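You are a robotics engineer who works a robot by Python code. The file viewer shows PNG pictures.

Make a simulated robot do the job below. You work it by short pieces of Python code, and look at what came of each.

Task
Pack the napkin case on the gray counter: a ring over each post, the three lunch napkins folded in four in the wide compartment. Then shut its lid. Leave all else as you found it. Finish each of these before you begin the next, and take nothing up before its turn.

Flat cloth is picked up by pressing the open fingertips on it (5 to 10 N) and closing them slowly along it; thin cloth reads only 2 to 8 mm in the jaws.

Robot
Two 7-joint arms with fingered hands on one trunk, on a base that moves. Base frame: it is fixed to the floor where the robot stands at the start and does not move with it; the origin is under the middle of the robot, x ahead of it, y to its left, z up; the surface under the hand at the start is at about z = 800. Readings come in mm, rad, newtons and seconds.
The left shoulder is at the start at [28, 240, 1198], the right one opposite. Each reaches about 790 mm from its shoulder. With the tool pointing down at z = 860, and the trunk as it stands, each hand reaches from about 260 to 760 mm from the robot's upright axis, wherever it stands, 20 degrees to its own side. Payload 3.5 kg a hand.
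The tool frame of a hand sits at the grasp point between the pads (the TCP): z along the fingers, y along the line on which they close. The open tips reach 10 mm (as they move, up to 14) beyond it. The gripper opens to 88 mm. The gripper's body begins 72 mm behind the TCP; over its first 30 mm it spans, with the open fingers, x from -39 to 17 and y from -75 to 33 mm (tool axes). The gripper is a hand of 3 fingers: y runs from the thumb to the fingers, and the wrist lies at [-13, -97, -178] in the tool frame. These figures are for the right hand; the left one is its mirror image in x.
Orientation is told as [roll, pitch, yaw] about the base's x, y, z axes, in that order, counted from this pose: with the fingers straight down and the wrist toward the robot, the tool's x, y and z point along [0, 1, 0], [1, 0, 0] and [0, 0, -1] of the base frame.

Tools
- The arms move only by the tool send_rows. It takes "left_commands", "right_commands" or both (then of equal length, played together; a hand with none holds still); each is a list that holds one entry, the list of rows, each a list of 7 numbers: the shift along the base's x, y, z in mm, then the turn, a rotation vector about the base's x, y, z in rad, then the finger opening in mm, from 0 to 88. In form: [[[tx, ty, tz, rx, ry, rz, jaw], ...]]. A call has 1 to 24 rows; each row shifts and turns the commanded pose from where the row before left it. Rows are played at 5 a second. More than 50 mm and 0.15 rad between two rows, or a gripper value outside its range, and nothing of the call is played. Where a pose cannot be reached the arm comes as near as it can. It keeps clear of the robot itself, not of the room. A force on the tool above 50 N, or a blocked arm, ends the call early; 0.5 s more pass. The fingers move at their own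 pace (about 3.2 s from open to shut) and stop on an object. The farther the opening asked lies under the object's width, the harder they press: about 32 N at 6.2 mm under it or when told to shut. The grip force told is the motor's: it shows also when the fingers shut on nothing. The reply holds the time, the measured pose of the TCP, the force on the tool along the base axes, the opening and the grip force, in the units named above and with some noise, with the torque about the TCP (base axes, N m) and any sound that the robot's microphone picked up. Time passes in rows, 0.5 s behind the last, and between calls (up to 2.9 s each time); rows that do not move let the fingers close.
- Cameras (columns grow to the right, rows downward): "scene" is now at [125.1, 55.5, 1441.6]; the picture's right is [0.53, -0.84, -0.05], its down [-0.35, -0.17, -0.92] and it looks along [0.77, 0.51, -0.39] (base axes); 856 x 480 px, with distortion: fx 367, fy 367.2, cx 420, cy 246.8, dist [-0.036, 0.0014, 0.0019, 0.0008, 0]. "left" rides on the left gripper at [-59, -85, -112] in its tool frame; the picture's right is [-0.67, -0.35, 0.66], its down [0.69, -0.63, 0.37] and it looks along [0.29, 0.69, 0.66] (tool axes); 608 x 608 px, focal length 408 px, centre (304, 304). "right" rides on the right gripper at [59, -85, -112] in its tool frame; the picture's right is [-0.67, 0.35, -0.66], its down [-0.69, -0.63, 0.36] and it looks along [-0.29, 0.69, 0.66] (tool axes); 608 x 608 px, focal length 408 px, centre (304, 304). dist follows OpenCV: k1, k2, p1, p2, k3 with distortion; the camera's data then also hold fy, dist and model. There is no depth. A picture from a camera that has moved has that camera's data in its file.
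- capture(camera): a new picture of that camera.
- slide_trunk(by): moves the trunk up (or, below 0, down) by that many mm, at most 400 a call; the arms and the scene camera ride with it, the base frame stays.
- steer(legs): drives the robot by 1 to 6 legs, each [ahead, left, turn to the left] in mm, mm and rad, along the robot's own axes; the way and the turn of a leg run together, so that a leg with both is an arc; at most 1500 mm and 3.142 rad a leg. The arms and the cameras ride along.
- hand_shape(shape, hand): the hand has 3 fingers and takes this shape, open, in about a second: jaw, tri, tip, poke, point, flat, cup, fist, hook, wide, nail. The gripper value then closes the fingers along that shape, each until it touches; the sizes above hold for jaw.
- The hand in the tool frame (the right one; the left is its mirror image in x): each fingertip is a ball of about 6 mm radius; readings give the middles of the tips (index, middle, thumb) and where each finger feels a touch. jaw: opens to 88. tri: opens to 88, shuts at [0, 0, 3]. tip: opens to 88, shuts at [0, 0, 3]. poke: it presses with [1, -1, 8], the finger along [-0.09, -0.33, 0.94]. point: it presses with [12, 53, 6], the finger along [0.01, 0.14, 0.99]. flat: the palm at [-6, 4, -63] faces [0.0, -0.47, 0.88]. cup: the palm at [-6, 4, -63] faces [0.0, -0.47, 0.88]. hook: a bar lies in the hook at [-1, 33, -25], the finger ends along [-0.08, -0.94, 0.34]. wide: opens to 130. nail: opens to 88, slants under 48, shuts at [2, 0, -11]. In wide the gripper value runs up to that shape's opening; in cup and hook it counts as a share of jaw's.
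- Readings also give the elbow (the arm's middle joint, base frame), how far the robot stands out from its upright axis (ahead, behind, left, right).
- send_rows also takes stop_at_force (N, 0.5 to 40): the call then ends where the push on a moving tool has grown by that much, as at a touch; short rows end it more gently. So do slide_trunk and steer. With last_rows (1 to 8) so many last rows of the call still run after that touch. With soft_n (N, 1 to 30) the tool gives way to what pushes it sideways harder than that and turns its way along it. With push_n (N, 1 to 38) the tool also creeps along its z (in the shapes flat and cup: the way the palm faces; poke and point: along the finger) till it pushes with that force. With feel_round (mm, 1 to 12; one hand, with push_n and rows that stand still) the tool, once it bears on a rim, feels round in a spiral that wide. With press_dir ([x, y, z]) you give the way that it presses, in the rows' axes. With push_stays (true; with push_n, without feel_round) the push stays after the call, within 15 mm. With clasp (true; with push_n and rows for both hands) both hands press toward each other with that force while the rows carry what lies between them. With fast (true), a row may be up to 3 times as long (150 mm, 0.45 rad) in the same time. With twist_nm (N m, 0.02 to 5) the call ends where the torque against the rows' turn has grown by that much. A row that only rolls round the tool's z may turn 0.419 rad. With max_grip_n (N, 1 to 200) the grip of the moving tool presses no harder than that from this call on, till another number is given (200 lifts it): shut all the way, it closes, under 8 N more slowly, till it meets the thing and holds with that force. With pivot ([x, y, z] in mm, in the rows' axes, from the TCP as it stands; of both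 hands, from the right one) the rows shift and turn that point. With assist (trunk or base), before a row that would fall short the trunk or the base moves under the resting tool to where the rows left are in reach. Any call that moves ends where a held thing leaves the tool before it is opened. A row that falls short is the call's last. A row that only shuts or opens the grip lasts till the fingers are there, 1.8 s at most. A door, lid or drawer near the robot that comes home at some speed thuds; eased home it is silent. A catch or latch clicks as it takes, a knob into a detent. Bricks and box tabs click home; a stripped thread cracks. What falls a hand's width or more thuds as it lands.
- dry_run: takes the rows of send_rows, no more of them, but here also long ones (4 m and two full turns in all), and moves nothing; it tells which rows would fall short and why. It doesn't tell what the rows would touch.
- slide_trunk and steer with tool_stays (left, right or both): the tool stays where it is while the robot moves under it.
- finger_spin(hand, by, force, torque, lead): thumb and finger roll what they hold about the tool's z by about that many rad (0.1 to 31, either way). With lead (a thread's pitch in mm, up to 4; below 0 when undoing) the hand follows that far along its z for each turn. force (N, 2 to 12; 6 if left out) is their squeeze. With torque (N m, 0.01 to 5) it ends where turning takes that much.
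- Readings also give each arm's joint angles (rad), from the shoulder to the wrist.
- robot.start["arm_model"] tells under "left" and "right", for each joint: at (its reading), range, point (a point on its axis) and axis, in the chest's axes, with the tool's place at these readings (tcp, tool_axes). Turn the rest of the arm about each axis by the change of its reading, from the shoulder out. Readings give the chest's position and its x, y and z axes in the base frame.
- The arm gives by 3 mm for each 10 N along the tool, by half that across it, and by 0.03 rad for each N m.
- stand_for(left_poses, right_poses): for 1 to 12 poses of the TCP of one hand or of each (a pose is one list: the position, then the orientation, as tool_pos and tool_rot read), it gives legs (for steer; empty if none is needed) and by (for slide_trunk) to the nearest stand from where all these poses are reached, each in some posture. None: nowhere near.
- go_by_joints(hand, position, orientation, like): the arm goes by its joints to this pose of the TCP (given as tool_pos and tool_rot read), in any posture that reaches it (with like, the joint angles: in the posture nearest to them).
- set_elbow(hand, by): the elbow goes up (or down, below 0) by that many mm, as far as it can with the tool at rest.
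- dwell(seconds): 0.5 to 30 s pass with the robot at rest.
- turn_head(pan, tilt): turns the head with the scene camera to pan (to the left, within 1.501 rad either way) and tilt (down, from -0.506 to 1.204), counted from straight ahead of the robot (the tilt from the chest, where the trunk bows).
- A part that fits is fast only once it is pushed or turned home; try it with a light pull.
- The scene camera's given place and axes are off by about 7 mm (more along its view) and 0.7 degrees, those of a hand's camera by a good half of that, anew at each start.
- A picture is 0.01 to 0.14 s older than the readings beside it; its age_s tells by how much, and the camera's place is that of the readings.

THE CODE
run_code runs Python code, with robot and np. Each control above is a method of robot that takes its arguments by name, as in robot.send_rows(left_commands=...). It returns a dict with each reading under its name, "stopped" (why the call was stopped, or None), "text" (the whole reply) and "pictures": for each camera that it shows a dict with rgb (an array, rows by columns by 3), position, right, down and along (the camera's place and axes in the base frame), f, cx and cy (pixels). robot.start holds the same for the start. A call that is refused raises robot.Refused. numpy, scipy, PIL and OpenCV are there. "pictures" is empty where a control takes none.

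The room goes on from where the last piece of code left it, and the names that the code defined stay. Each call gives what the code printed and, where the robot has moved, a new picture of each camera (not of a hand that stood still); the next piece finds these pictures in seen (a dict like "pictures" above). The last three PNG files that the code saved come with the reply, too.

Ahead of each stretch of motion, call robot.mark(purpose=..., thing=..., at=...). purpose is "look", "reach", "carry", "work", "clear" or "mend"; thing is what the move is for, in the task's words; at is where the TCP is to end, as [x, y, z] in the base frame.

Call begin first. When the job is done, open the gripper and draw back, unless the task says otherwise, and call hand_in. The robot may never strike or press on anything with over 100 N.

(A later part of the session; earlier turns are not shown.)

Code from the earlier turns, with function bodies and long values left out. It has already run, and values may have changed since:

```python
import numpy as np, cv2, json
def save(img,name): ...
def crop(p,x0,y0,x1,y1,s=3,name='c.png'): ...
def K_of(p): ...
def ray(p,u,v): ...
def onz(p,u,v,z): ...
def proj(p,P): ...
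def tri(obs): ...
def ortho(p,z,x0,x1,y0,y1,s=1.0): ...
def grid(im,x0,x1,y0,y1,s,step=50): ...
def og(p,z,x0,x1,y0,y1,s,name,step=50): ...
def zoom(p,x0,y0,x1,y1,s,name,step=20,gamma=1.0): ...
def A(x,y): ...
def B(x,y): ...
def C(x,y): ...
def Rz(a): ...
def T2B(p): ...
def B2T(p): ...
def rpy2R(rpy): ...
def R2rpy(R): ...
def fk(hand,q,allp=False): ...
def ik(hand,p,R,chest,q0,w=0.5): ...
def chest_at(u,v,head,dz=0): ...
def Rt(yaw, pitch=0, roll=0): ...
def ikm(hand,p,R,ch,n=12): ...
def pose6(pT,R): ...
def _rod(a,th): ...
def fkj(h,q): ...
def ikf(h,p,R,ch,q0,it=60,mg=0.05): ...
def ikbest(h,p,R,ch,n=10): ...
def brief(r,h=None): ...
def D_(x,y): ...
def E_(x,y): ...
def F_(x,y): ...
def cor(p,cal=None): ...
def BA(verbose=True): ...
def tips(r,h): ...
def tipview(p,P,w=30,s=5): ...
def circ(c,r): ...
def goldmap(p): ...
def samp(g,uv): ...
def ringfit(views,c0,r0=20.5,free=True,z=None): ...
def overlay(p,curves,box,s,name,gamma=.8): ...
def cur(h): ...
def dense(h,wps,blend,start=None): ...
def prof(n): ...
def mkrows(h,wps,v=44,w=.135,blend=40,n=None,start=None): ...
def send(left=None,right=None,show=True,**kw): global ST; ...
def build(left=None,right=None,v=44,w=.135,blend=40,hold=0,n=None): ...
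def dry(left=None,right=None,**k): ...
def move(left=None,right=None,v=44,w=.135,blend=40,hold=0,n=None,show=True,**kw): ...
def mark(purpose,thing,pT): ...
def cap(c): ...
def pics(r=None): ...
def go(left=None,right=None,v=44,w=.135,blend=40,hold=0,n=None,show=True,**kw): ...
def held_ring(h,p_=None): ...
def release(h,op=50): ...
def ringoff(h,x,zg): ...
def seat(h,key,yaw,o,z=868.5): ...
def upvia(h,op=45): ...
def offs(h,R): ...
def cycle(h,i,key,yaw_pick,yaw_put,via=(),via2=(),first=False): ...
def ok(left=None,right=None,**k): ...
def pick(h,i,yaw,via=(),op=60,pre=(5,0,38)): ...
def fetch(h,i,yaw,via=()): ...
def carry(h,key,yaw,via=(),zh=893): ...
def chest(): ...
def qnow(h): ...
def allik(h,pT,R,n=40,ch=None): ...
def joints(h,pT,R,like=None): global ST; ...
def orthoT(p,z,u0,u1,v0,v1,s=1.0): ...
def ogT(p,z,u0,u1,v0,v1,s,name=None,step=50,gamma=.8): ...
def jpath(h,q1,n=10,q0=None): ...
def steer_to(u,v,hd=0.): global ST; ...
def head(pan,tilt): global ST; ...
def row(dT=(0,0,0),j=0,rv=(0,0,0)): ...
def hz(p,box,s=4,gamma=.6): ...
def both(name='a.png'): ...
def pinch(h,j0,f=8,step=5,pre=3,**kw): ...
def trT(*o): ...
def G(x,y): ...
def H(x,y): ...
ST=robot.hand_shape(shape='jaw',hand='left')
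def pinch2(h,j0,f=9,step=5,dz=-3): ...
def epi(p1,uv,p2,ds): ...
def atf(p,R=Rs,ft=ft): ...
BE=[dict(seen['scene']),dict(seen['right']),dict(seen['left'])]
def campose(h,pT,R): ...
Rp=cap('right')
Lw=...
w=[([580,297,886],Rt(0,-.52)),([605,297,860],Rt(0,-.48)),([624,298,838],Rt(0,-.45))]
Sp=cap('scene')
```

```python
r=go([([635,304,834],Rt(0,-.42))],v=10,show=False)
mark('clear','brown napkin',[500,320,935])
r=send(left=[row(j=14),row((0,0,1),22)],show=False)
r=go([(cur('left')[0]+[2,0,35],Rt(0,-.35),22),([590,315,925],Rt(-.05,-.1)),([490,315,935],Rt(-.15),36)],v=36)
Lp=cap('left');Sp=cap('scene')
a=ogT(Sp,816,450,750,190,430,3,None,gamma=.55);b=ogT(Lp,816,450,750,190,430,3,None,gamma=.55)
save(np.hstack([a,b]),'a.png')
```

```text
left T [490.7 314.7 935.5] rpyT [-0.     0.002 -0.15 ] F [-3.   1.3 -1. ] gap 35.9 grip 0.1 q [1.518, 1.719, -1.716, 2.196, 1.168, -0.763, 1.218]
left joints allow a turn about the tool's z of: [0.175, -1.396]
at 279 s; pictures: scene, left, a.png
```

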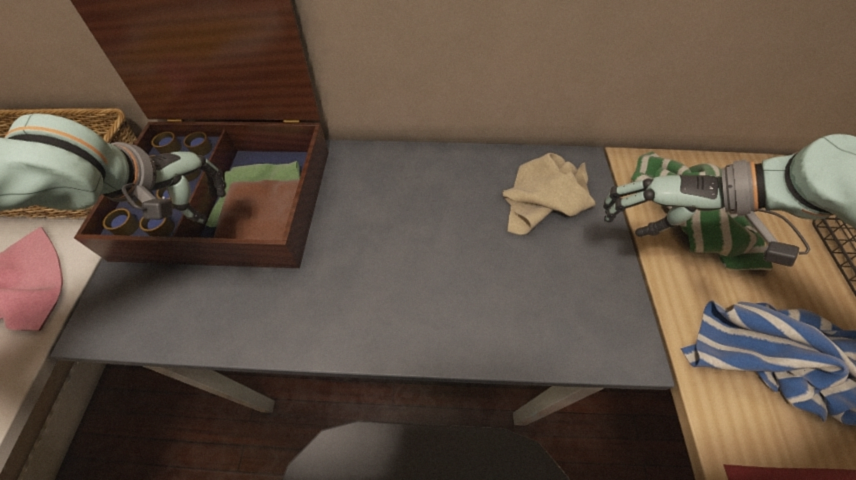

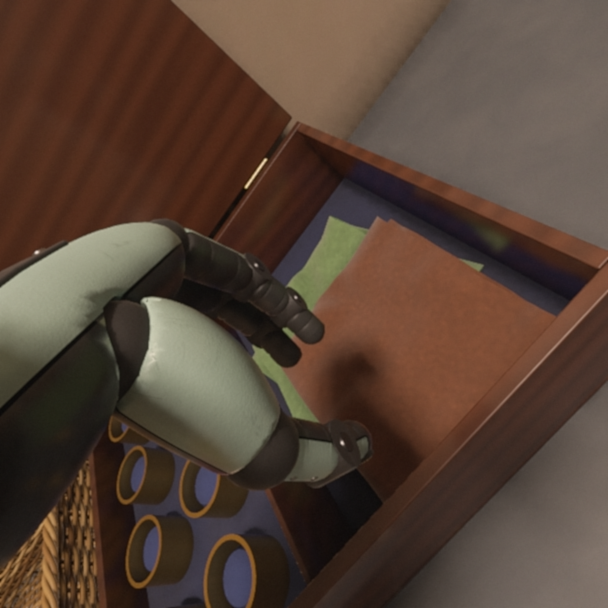

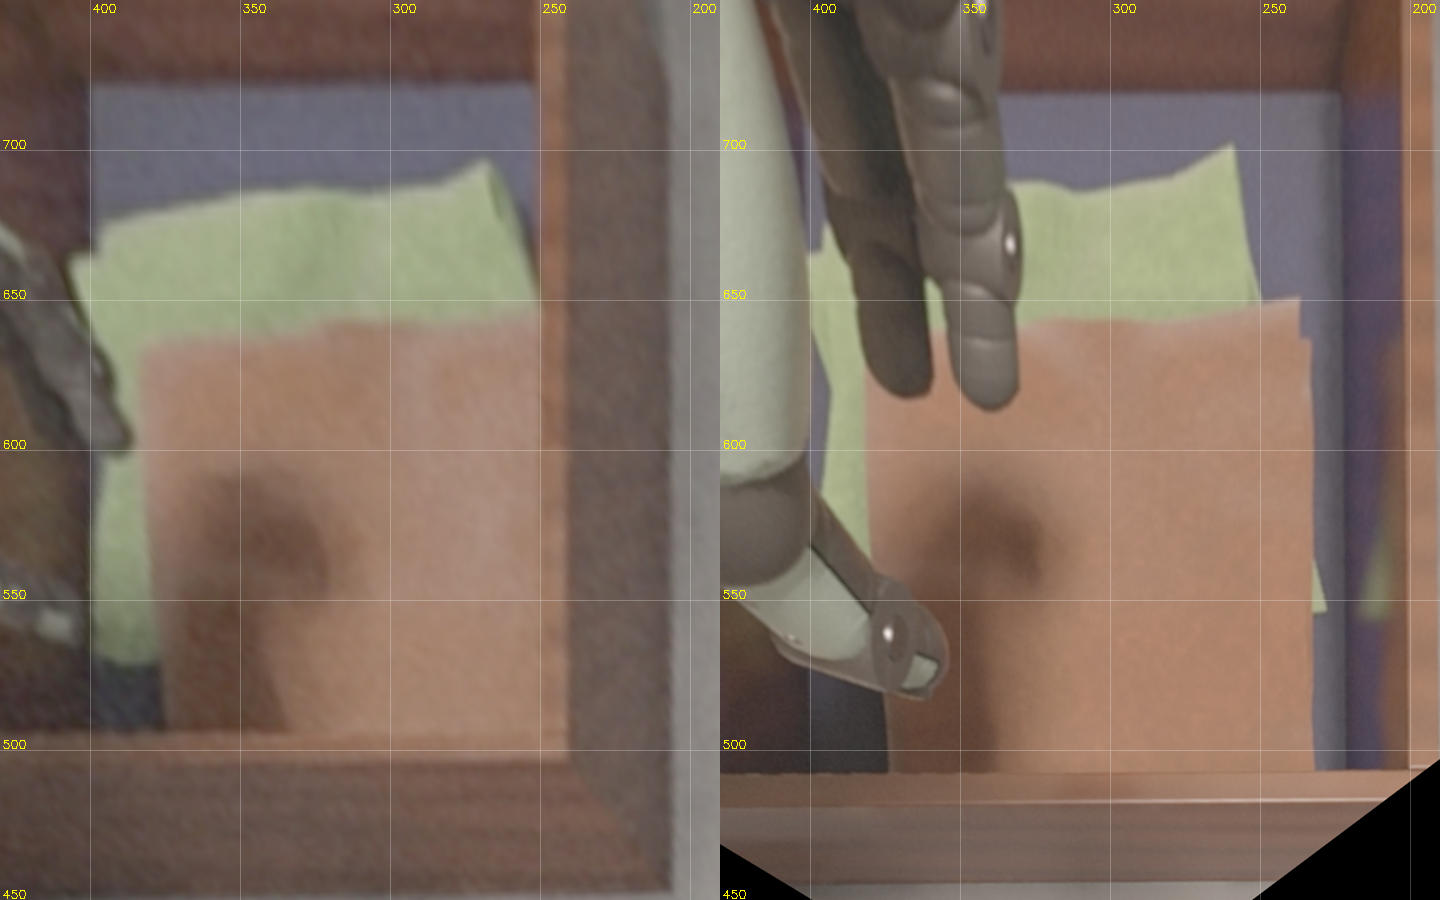

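```python
import inspect
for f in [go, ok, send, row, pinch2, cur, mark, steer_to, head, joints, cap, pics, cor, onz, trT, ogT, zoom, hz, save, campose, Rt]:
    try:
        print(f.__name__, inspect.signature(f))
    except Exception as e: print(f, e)
S=cap('scene'); Rr=cap('right'); 
print(type(S), S.keys())
save(S['rgb'],'s.png') if False else None
from PIL import Image
Image.fromarray(S['rgb']).save('s.png'); Image.fromarray(Rr['rgb']).save('r.png')
print(cur('left'),cur('right'))
```

```text
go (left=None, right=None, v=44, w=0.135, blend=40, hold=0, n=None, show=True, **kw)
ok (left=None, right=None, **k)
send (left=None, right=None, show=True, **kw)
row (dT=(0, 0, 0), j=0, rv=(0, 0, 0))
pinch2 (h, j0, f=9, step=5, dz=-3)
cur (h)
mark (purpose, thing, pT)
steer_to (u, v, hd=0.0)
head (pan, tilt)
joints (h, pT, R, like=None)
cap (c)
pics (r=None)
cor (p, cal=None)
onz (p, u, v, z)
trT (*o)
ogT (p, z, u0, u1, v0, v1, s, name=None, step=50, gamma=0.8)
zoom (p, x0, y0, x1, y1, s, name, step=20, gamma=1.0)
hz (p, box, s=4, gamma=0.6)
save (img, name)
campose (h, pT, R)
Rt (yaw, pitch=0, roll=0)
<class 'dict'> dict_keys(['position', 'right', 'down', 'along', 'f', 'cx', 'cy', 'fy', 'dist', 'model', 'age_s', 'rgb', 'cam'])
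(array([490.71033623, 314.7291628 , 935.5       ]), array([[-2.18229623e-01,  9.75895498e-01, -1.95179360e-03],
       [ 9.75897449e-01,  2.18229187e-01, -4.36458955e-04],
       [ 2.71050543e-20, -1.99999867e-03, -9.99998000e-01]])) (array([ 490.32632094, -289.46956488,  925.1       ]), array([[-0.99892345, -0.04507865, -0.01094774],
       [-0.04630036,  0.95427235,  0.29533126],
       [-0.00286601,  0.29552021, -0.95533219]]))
at 279 s; pictures: s.png, r.png
```

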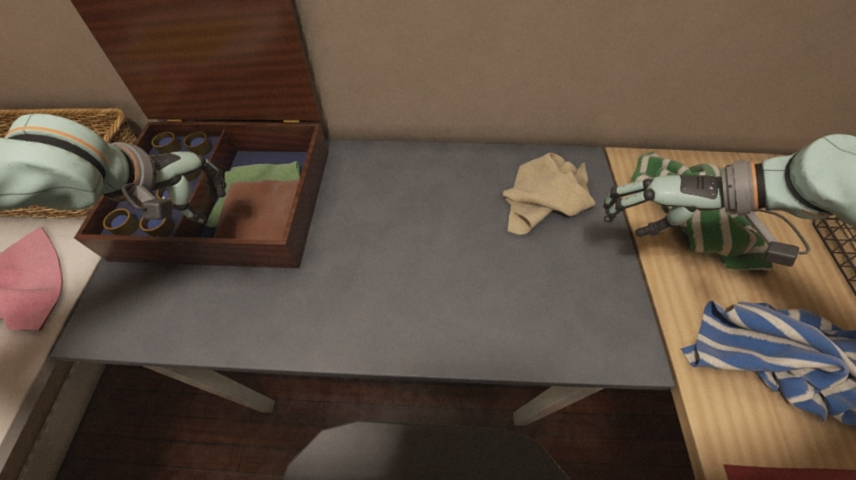

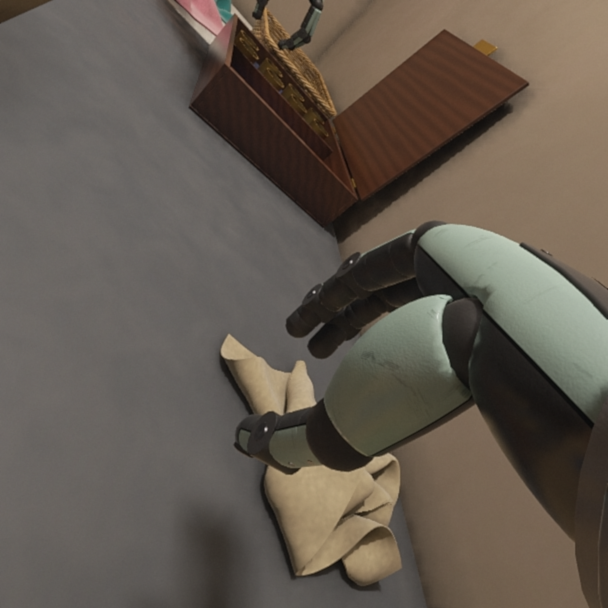

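```python
zoom(S,490,140,610,245,8,'a.png',10,0.9)
zoom(Rr,210,320,410,600,4,'b.png',20,0.9)
print(len(BE),[b['cam'] for b in BE])
```

```text
4 ['scene', 'right', 'left', 'right']
at 279 s; pictures: a.png, b.png
```

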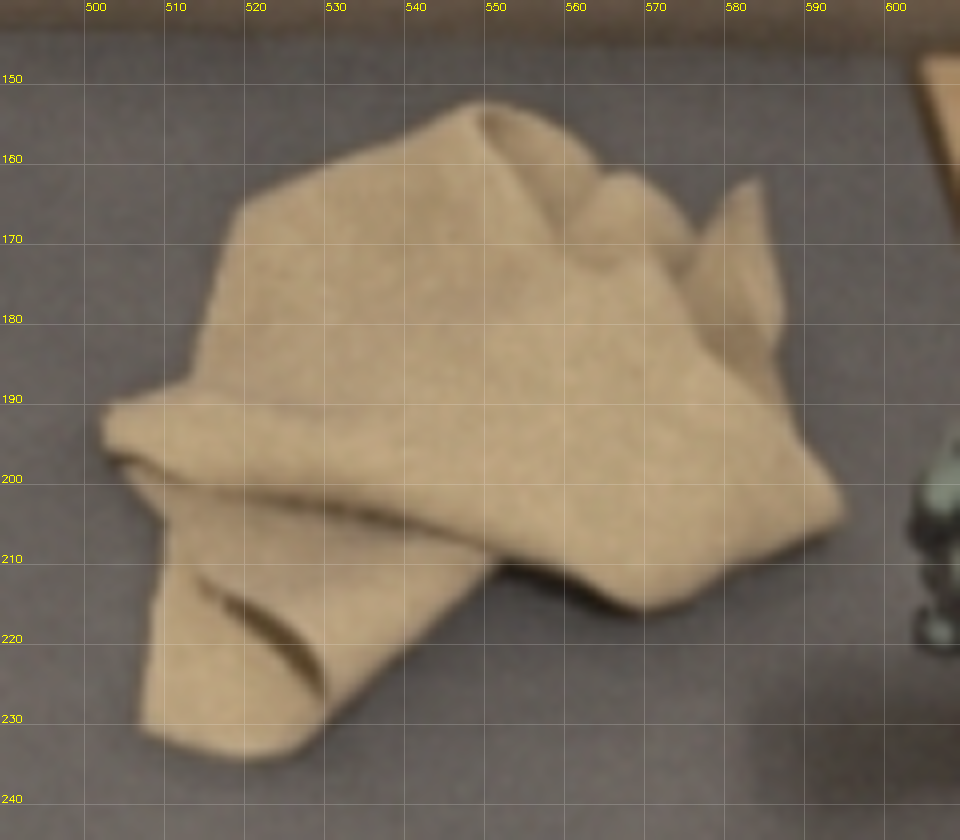

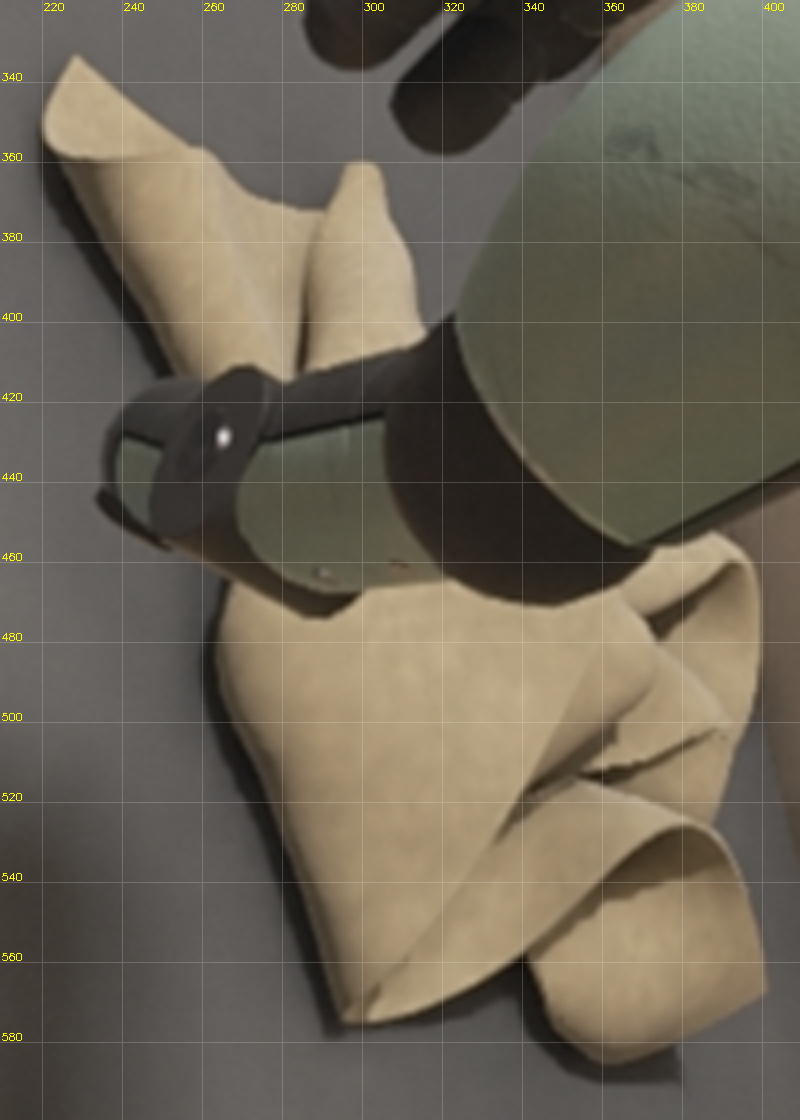

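```python
for i,b in enumerate(BE):
    print(i,b['cam'],B2T(b['position']).round(0))
Image.fromarray(BE[1]['rgb']).save('a.png');Image.fromarray(BE[2]['rgb']).save('b.png')
print(trT((S,507,230.3),(Rr,228.5,333.5)))
print(trT((S,584.5,162),(Rr,401,567.5)))
print(trT((S,595,204),(Rr,296,574.5)))
print(trT((S,502.5,193),(Rr,299,360)))
ogT(S,815,500,790,-360,-100,3,'c.png',20)
```

```text
0 scene [ 174.  -14. 1345.]
1 right [ 381. -305. 1043.]
2 left [430. 159. 998.]
3 right [ 396. -379. 1008.]
(array([ 552.6, -147.4,  802.2]), [0.3, 0.6])
(array([ 704.7, -306.3,  827.7]), [0.2, 0.5])
(array([ 615.2, -316. ,  806.8]), [0.6, 1.9])
(array([ 629.1, -142.5,  813.4]), [0.2, 0.3])
at 279 s; pictures: a.png, b.png, c.png
```

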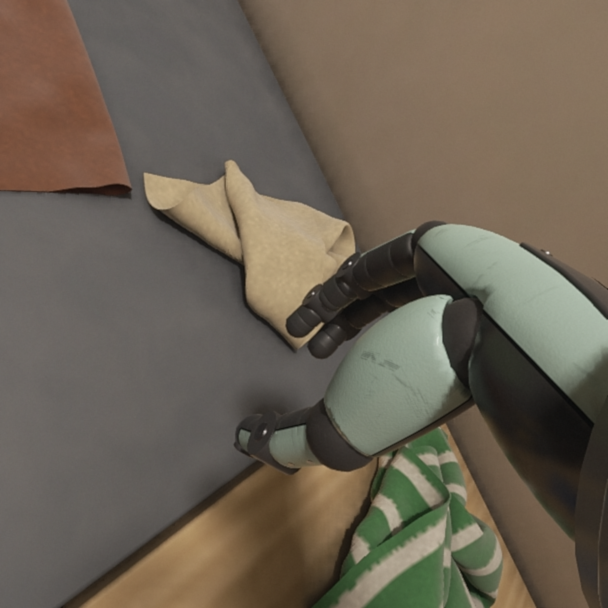

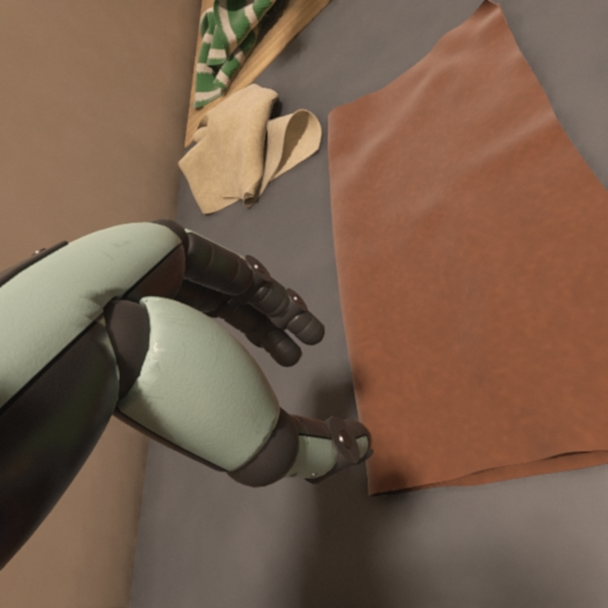

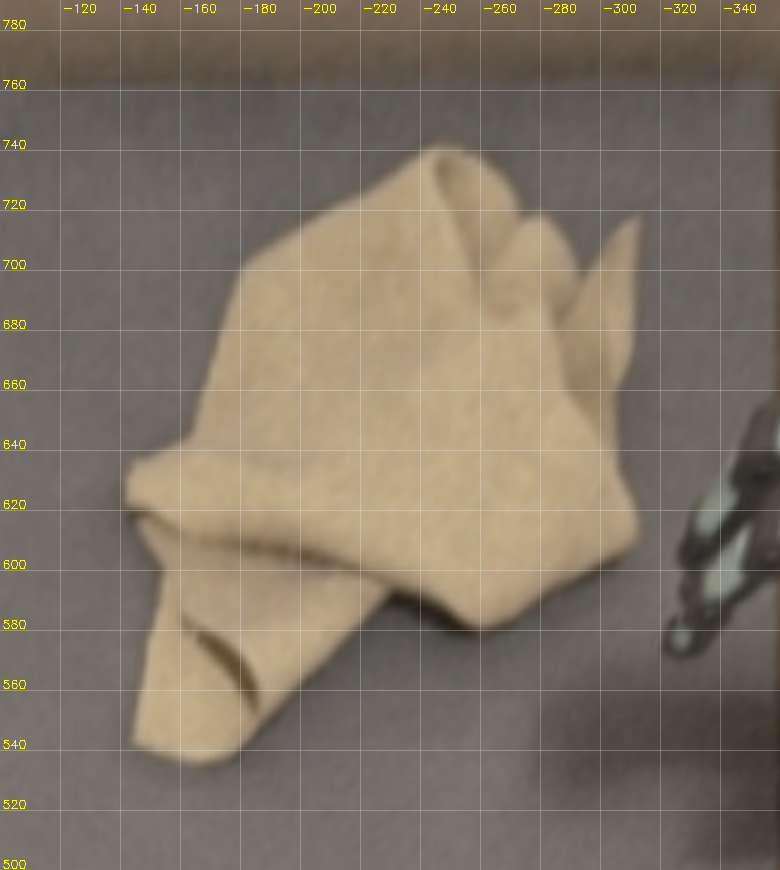

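```python
zoom(BE[1],130,140,290,280,6,'a.png',20,0.9)
zoom(BE[2],170,70,340,230,6,'b.png',20,0.9)
zoom(Rr,210,320,330,430,8,'c.png',10,0.9)
```

```text
at 279 s; pictures: a.png, b.png, c.png
```

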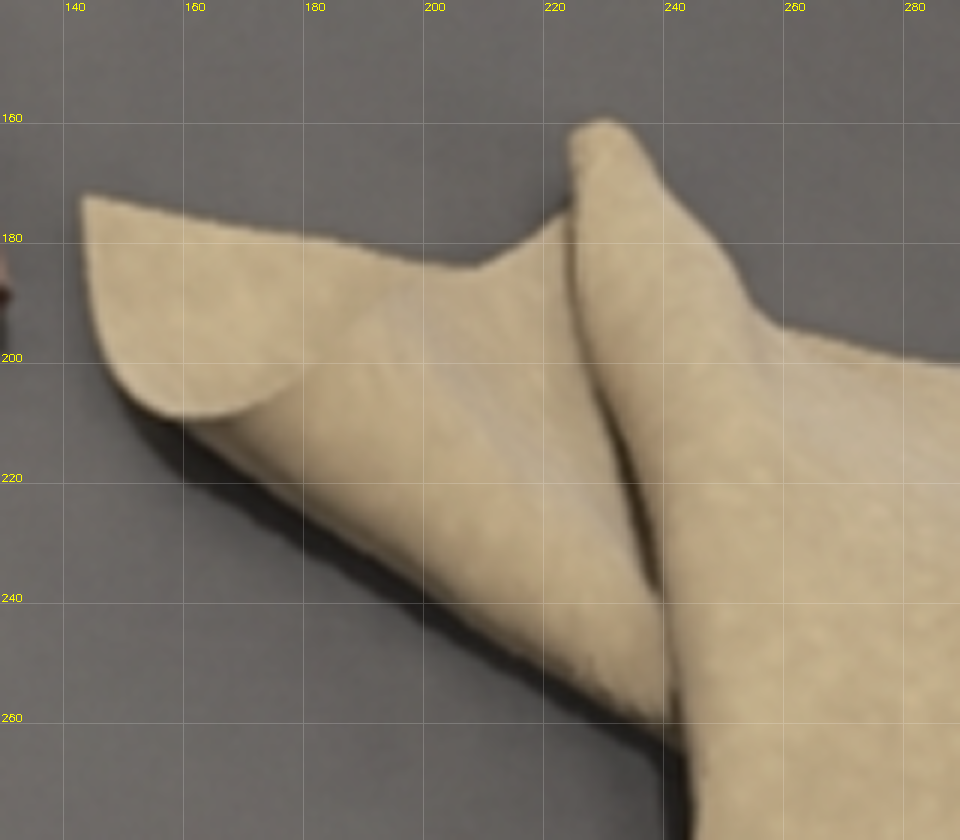

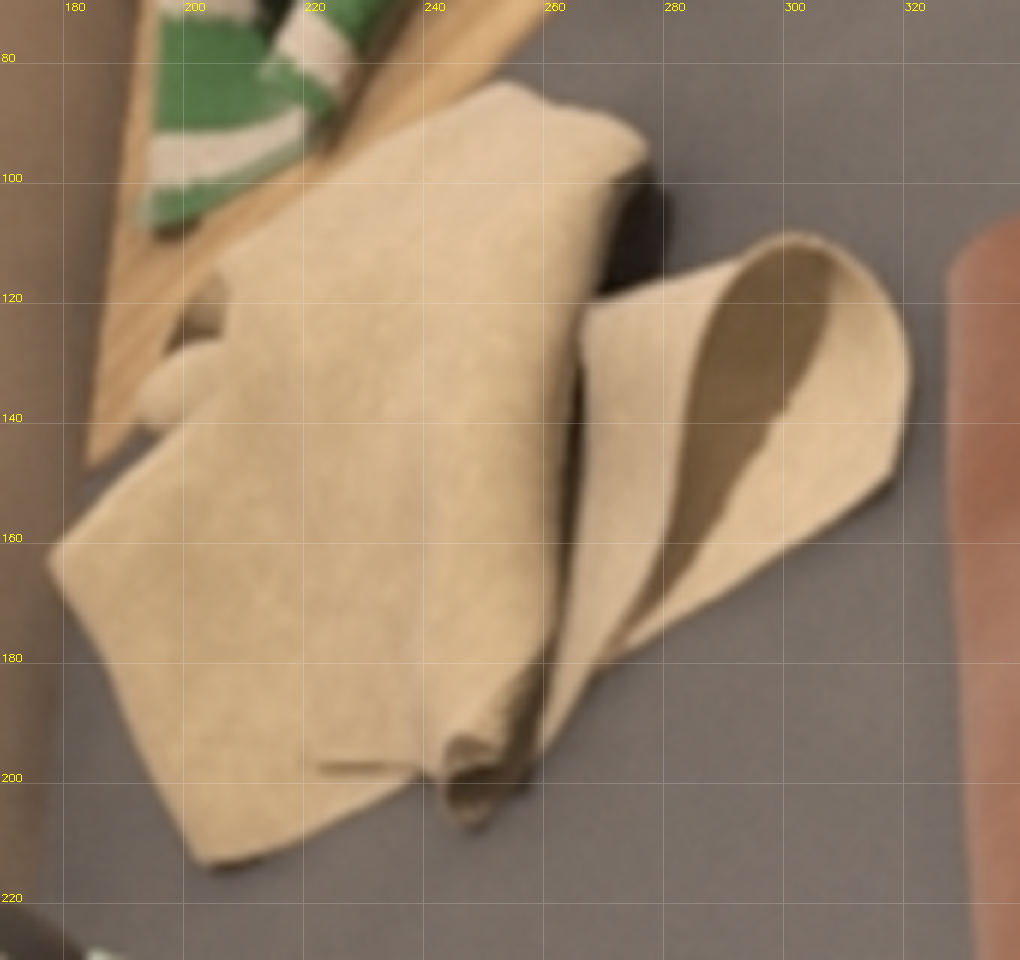

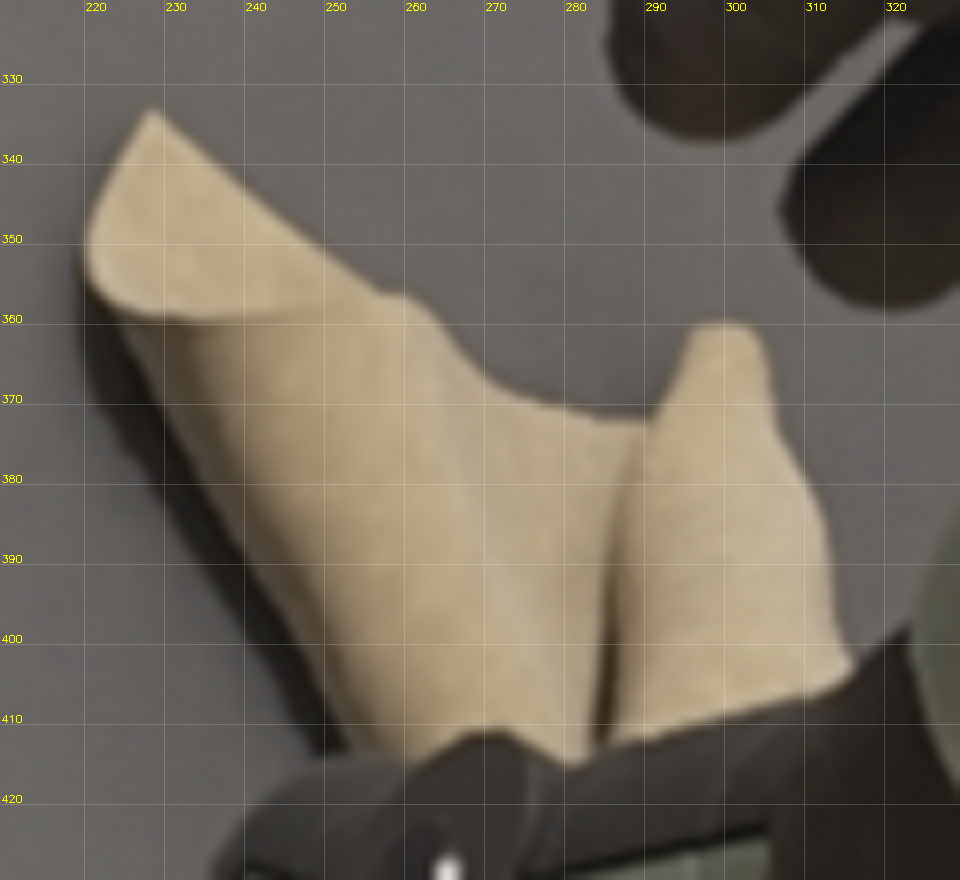

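```python
from scipy.interpolate import splprep,splev
def dens(P,n=200):
    P=np.array(P,float);t,_=splprep(P.T,s=0,k=min(3,len(P)-1));return np.array(splev(np.linspace(0,1,n),t)).T
e1=[(143,171.5),(143.7,185),(146.7,199),(153,206.5),(162,209),(172,206.5),(182,199.5),(194,189),(208,184)]
e2=dens([(318,149),(321,132),(318,119),(310,111),(301,108.5),(292,114),(286,125),(282,150),(277,170),(268,181)])
e1d=dens(e1,14)
n=len(e2)
for k,(x,y) in enumerate(e1d):
    best=[]
    for j in range(0,n,2):
        X,e=trT((BE[1],x,y),(BE[2],*e2[j]));best.append((sum(e)+0.02*abs(j/n-k/14)*100,j,X,e))
    b=min(best,key=lambda t:t[0]);print(k,round(x),round(y),b[1],b[2],b[3])
print(ST.keys())
```

```text
0 143 172 0 [ 551.8 -147.1  802.2] [0.1, 0.1]
1 143 179 8 [ 550.  -152.9  801.4] [0.0, 0.0]
2 144 187 20 [ 546.6 -160.1  802.5] [0.1, 0.1]
3 145 195 32 [ 543.8 -167.4  804.5] [0.3, 0.2]
4 148 202 32 [ 545.4 -171.8  802. ] [0.2, 0.1]
5 154 207 46 [ 544.4 -178.9  806.7] [0.1, 0.1]
6 161 209 58 [ 545.8 -183.6  811.9] [0.1, 0.1]
7 169 208 68 [ 548.4 -185.8  817. ] [0.1, 0.1]
8 176 204 78 [ 552.2 -185.7  821.3] [0.3, 0.3]
9 182 200 86 [ 556.5 -183.8  823.7] [0.2, 0.2]
10 188 194 98 [ 562.7 -180.2  824.4] [0.1, 0.1]
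11 194 189 122 [ 573.6 -173.8  820. ] [0.0, 0.0]
12 200 186 168 [ 594.2 -162.1  805.7] [0.0, 0.0]
13 208 184 188 [ 606.  -158.7  802. ] [0.2, 0.2]
dict_keys(['stopped', 'text', 't', 'left_tool_pos', 'left_tool_rot', 'left_wrist_force', 'left_moment', 'left_finger_gap', 'left_finger_force', 'left_shape', 'left_fingertips', 'left_joint angles', 'left_elbow', 'right_tool_pos', 'right_tool_rot', 'right_wrist_force', 'right_moment', 'right_finger_gap', 'right_finger_force', 'right_shape', 'right_fingertips', 'right_joint angles', 'right_elbow', "left joints allow a turn about the tool's z of", 'trunk travel left (down, up)', 'robot x, y, heading', 'stands out', 'chest position', 'chest axes', 'head pan, tilt', 'pictures'])
at 279 s; pictures: none, as the robot has not moved
```

```python
zoom(Rr,320,490,420,600,9,'a.png',10,0.9)
zoom(S,560,150,600,210,16,'b.png',5,0.9)
for nm,(x,y) in dict(tip=(401,567),low1=(383,577),low2=(365,585),low3=(347,573),up1=(397,548),up2=(392,534),up3=(381,525.5),up4=(363,537),up5=(340,557)).items():
    out=[]
    for z in (802,810,820,830,840,850):
        P=onz(cor(Rr),x,y,z);q=proj(cor(S),P)
        out.append((z,B2T(P)[:2].round(0).tolist(),np.round(q,1).tolist()))
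    print(nm,out)
```

```text
tip [(802, [750.0, -295.0], [[570.6, 154.9]]), (810, [736.0, -298.0], [[574.7, 156.9]]), (820, [719.0, -303.0], [[580.0, 159.4]]), (830, [702.0, -307.0], [[585.7, 162.1]]), (840, [684.0, -311.0], [[591.6, 165.0]]), (850, [667.0, -315.0], [[597.8, 168.0]])]
low1 [(802, [719.0, -305.0], [[578.2, 165.8]]), (810, [706.0, -308.0], [[582.3, 167.6]]), (820, [691.0, -312.0], [[587.5, 169.9]]), (830, [675.0, -316.0], [[593.1, 172.4]]), (840, [659.0, -320.0], [[598.8, 174.9]]), (850, [644.0, -323.0], [[604.9, 177.6]])]
low2 [(802, [693.0, -313.0], [[584.5, 175.6]]), (810, [681.0, -316.0], [[588.5, 177.2]]), (820, [667.0, -319.0], [[593.7, 179.3]]), (830, [652.0, -323.0], [[599.1, 181.5]]), (840, [638.0, -326.0], [[604.7, 183.8]]), (850, [624.0, -329.0], [[610.7, 186.2]])]
low3 [(802, [673.0, -308.0], [[583.7, 183.0]]), (810, [662.0, -311.0], [[587.7, 184.5]]), (820, [649.0, -314.0], [[593.0, 186.4]]), (830, [635.0, -318.0], [[598.5, 188.4]]), (840, [622.0, -322.0], [[604.3, 190.5]]), (850, [608.0, -325.0], [[610.3, 192.7]])]
up1 [(802, [750.0, -281.0], [[563.6, 154.5]]), (810, [736.0, -285.0], [[567.9, 156.5]]), (820, [719.0, -290.0], [[573.4, 159.1]]), (830, [702.0, -294.0], [[579.2, 161.8]]), (840, [685.0, -299.0], [[585.4, 164.6]]), (850, [668.0, -304.0], [[591.8, 167.6]])]
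up2 [(802, [747.0, -270.0], [[558.7, 155.4]]), (810, [733.0, -274.0], [[563.1, 157.4]]), (820, [716.0, -280.0], [[568.8, 159.9]]), (830, [699.0, -285.0], [[574.8, 162.6]]), (840, [682.0, -291.0], [[581.1, 165.4]]), (850, [665.0, -296.0], [[587.7, 168.4]])]
up3 [(802, [731.0, -266.0], [[557.8, 160.6]]), (810, [718.0, -270.0], [[562.2, 162.5]]), (820, [702.0, -276.0], [[568.0, 165.0]]), (830, [686.0, -282.0], [[574.1, 167.5]]), (840, [670.0, -287.0], [[580.4, 170.2]]), (850, [653.0, -293.0], [[587.1, 173.0]])]
up4 [(802, [701.0, -280.0], [[567.1, 171.9]]), (810, [689.0, -284.0], [[571.4, 173.6]]), (820, [674.0, -289.0], [[577.1, 175.8]]), (830, [659.0, -294.0], [[583.0, 178.1]]), (840, [645.0, -299.0], [[589.1, 180.5]]), (850, [630.0, -304.0], [[595.6, 183.0]])]
up5 [(802, [667.0, -298.0], [[579.4, 185.0]]), (810, [656.0, -302.0], [[583.6, 186.5]]), (820, [643.0, -306.0], [[589.0, 188.3]]), (830, [630.0, -310.0], [[594.7, 190.3]]), (840, [617.0, -314.0], [[600.6, 192.3]]), (850, [604.0, -318.0], [[606.8, 194.5]])]
at 279 s; pictures: a.png, b.png
```

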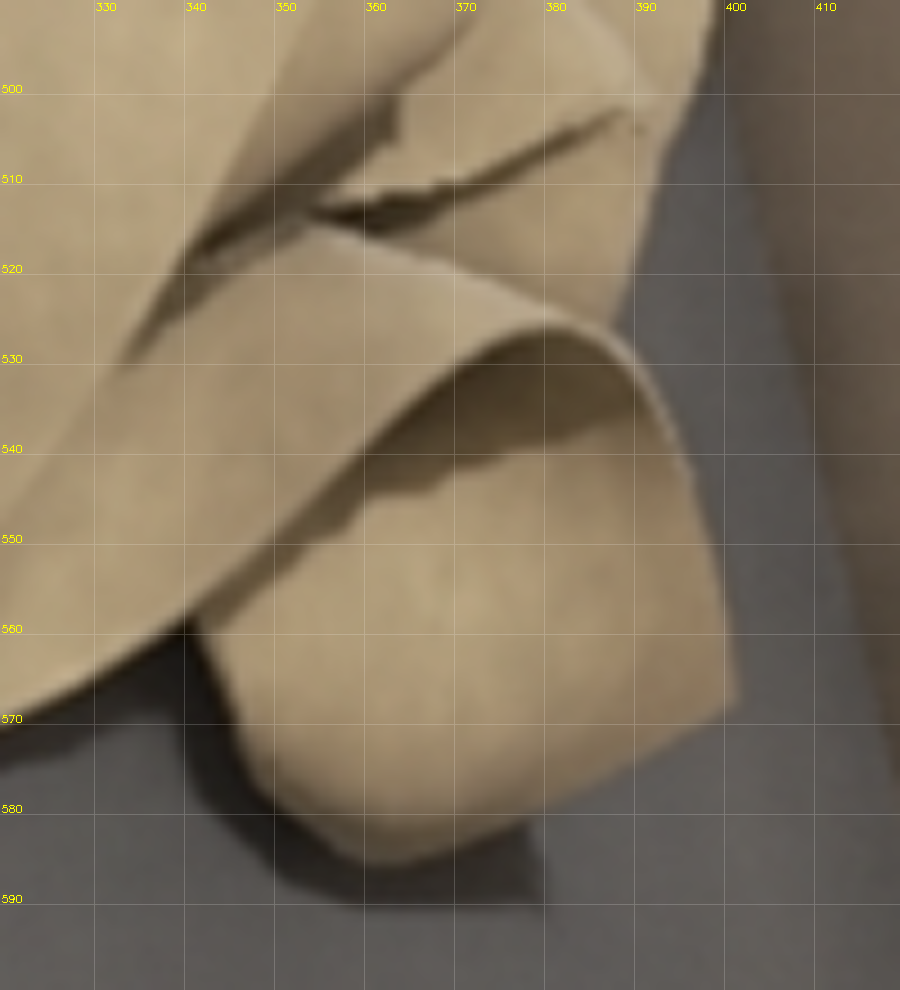

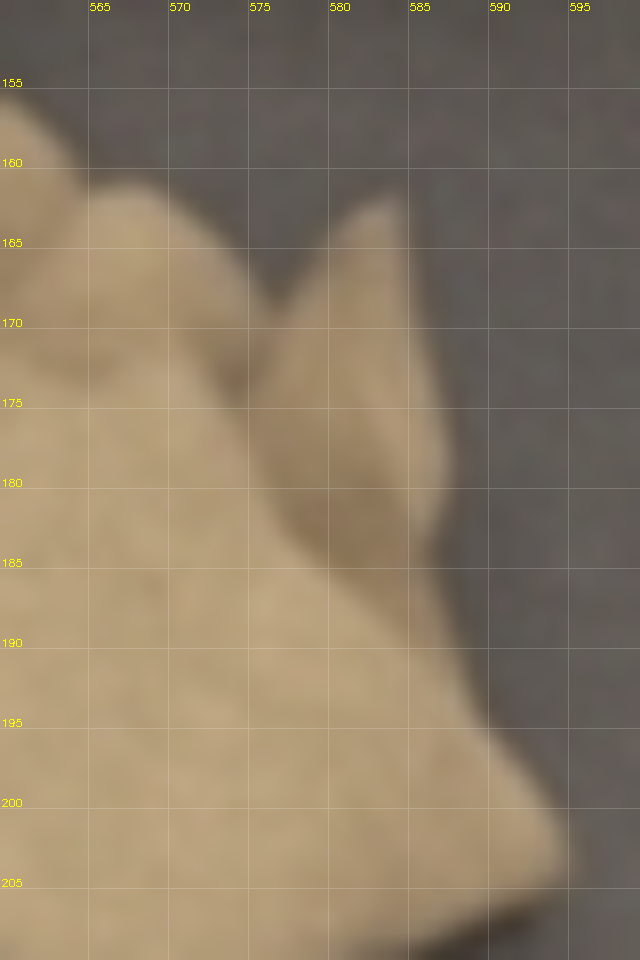

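```python
Rg=Rt(.75,-.03)
L=[((425,240,965),Rt(-.3,0,-.6),36),((400,95,930),Rt(-.4,0,-1.45),36)]
Rw=[((545,-185,885),Rt(.8,.02),36),((557,-174,848),Rg,36)]
print(ok(L,Rw))
print(ok(None,Rw+[((557,-174,806),Rg,36)]))
print(ST['left_elbow'],ST['right_elbow'])
```

```text
OK
OK
[-3.0, 534.0, 1239.0] [388.0, -429.0, 1165.0]
at 279 s; pictures: scene
```

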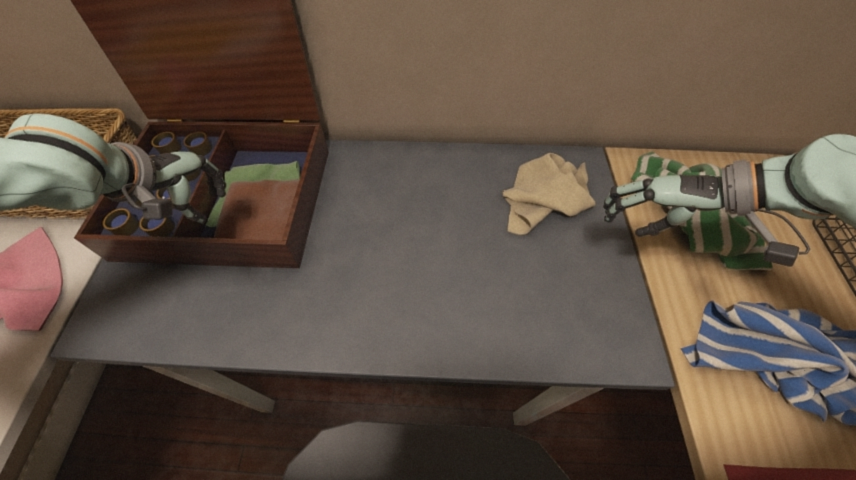

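```python
mark('reach','beige lunch napkin',(557,-174,812))
r=go(L,Rw,stop_at_force=None) if False else go(L,Rw)
print([B2T(t).round(1) for t in tips(r,'right')])
```

```text
left T [399.5  95.2 930.2] rpyT [-1.454  0.005 -0.398] F [3.3 2.7 3.1] gap 35.9 grip 0.1 q [0.326, 1.108, -0.681, 2.002, 2.824, -0.616, -0.131]
right T [ 556.5 -174.   847.9] rpyT [0.002 0.03  0.752] F [ 1.1 -0.7  1.3] gap 35.9 grip 0.1 q [1.335, 1.082, -1.515, 1.784, 1.347, -0.686, 0.613]
left joints allow a turn about the tool's z of: [1.047, -2.094] | right joints allow a turn about the tool's z of: [1.745, 0.0]
[array([ 570.6, -153.5,  843.3]), array([ 580.9, -163.6,  844.1]), array([ 538.3, -190.4,  845.4])]
at 282 s; pictures: scene, right, left
```

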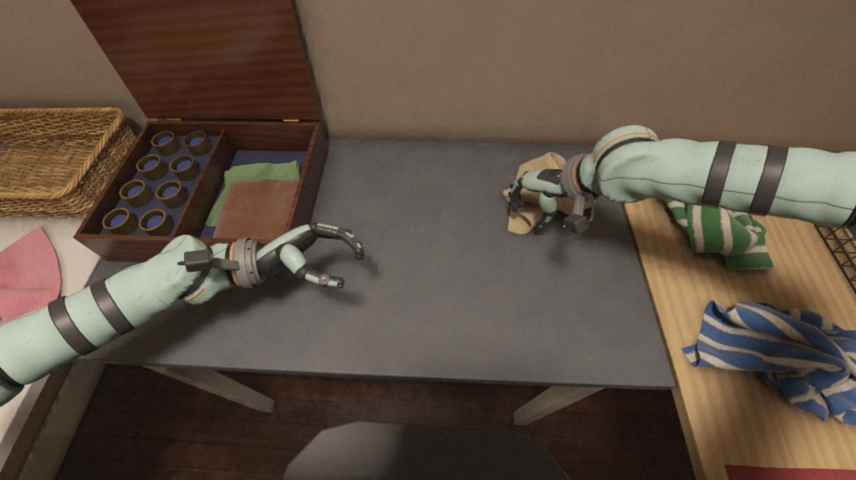

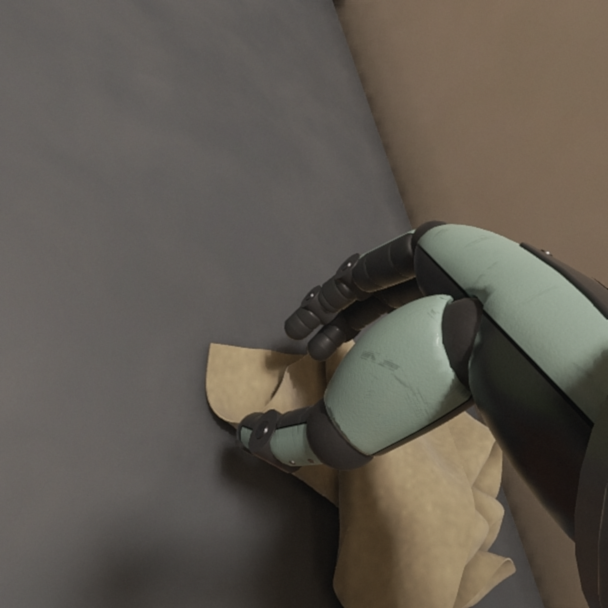

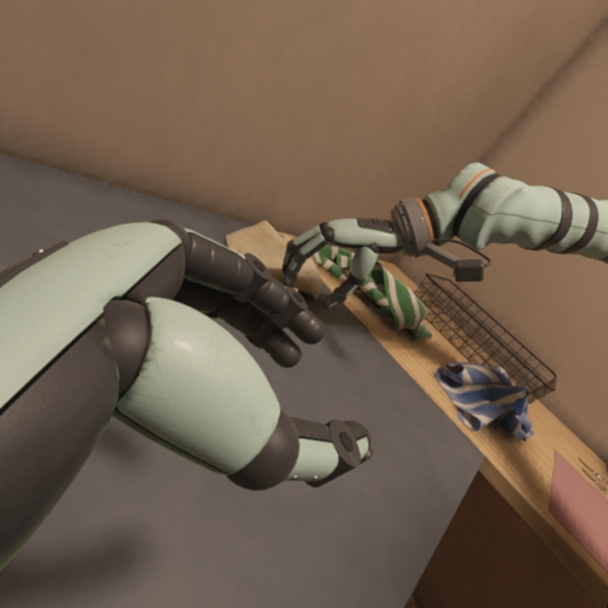

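```python
P=pics(); p=P['right'] if isinstance(P,dict) else seen['right']
p=seen['right'];p['cam']='right'
im=ogT(p,802,520,620,-220,-120,8,None,10)
im=np.ascontiguousarray(im)
for t in tips(r,'right'):
    t=B2T(t); cv2.circle(im,(int((-120-t[1])*8),int((620-t[0])*8)),48,(255,0,0),1)
save(im,'a.png')
print(trT((p,210.5,344),(BE[1],143,171.5)))
```

```text
(array([ 549. , -149.8,  806.3]), [0.2, 0.1])
at 282 s; pictures: a.png
```

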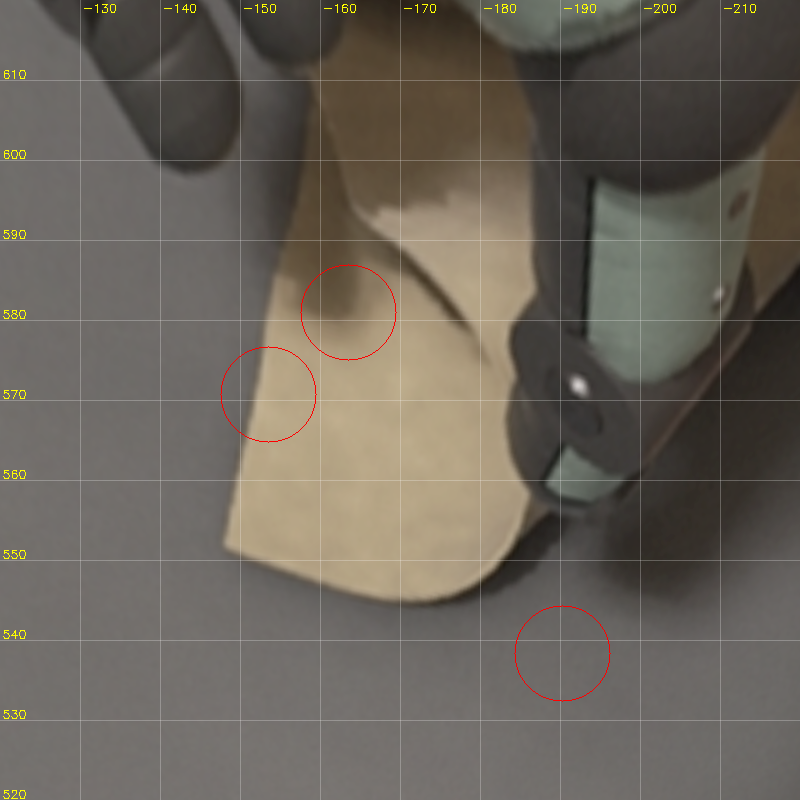

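```python
go(None,[((556.5,-175.5,814),Rg,36)],v=20)
mark('reach','beige lunch napkin',(556.5,-175.5,809))
r=pinch2('right',36,f=7,dz=-3)
```

```text
right T [ 556.6 -175.2  813.9] rpyT [0.002 0.03  0.752] F [ 0.7 -0.2  0.7] gap 35.9 grip 0.0 q [1.267, 1.035, -1.517, 1.723, 1.271, -0.637, 0.602]
right joints allow a turn about the tool's z of: [1.745, 0.0]
right T [ 557.4 -174.4  810.8] rpyT [-0.     0.021  0.754] F [-0.2 -0.   7.5] gap 35.1 grip 0.0 q [1.257, 1.03, -1.513, 1.714, 1.257, -0.623, 0.597]
right joints allow a turn about the tool's z of: [1.745, 0.0]
[[4.6, 22.9, 3.3], [-9.4, 22.4, 3.1], [0.5, -24.4, 3.2]]
right T [ 556.9 -174.7  809.2] rpyT [0.002 0.024 0.752] F [1.5 0.1 6.8] gap 4.4 grip 19.6 q [1.255, 1.026, -1.515, 1.71, 1.258, -0.627, 0.599]
right joints allow a turn about the tool's z of: [1.745, 0.0]
[[7.4, 6.4, 2.4], [-9.0, 5.8, 0.9], [1.2, 0.2, 0.1]]
at 288 s; pictures: scene, right
```

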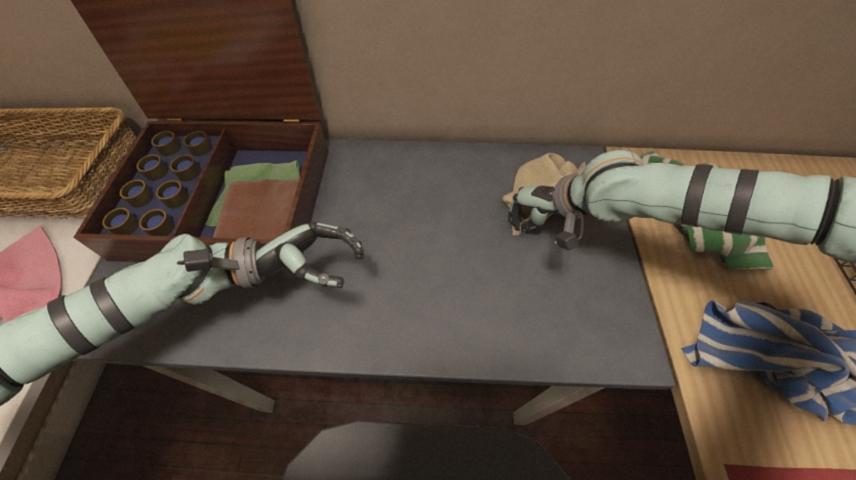

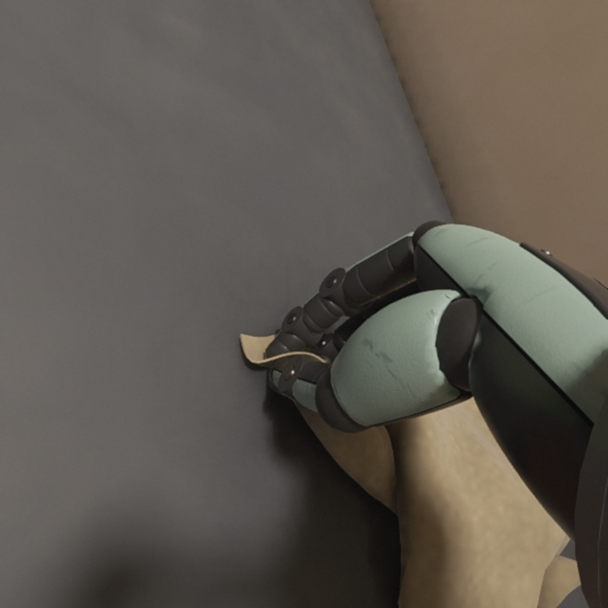

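```python
Rw=[((553,-172,880),Rt(.75,0),0),((515,-135,1050),Rt(.65,.15),0),((470,-80,1190),Rt(.55,.3),0)]
print(ok(None,Rw,v=36))
mark('carry','beige lunch napkin',(470,-80,1190))
r=go(None,Rw,v=36,hold=4)
print(r['stopped'])
Lc=cap('left');Image.fromarray(Lc['rgb']).save('l.png')
```

```text
OK
right T [ 469.5  -80.8 1186.8] rpyT [-0.    -0.297  0.546] F [ 0.2  0.3 -1.5] gap 2.6 grip 19.8 q [1.99, 1.274, -1.223, 2.278, 1.665, -1.264, 1.482]
right joints allow a turn about the tool's z of: [1.92, -1.745]
None
at 292 s; pictures: scene, right, l.png
```

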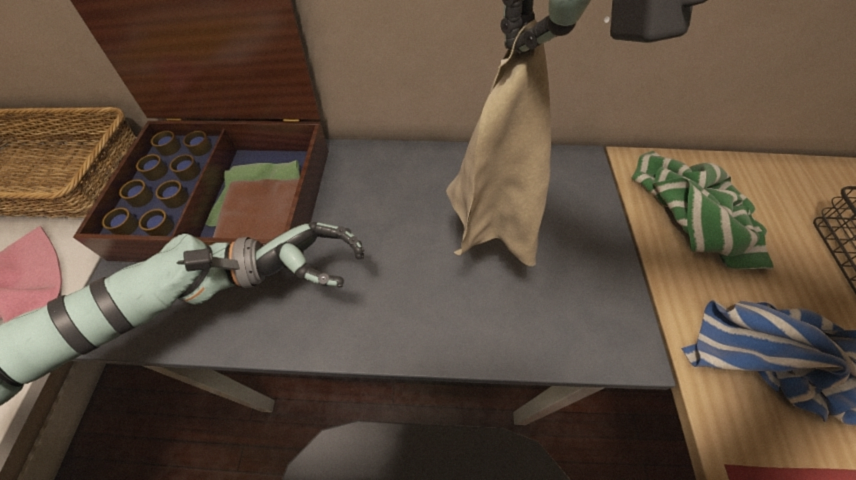

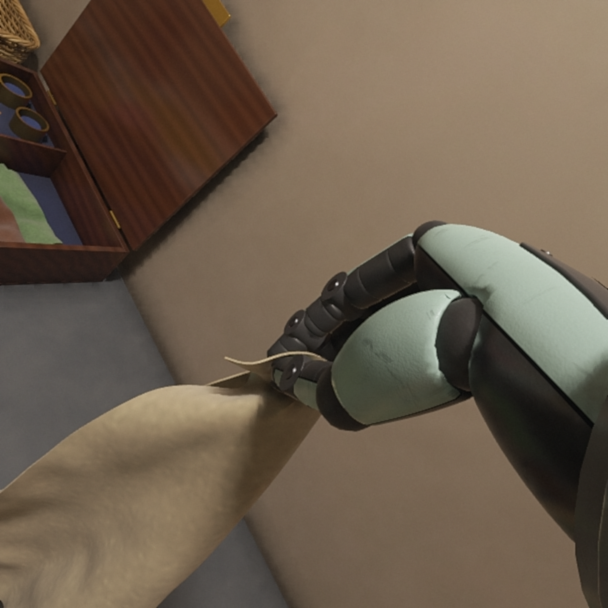

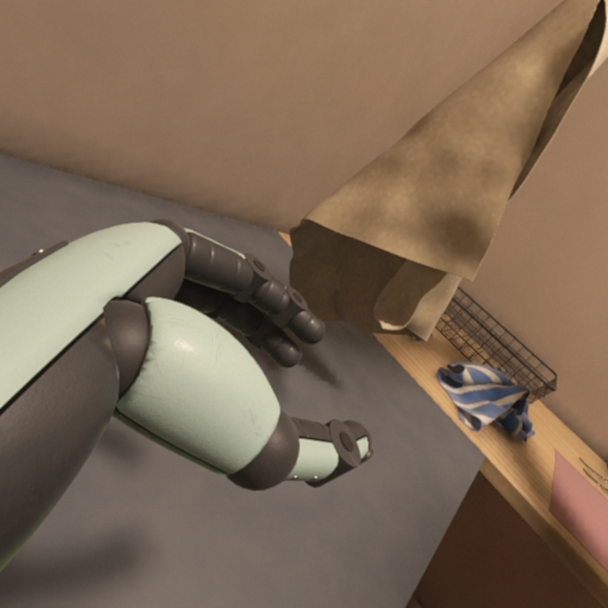

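```python
S=cap('scene');Lc=cap('left')
zoom(S,430,20,570,280,4,'a.png',20,0.8)
zoom(Lc,270,0,608,360,3,'b.png',20,0.7)
Image.fromarray(Lc['rgb']).save('l.png')
```

```text
at 295 s; pictures: a.png, b.png, l.png
```

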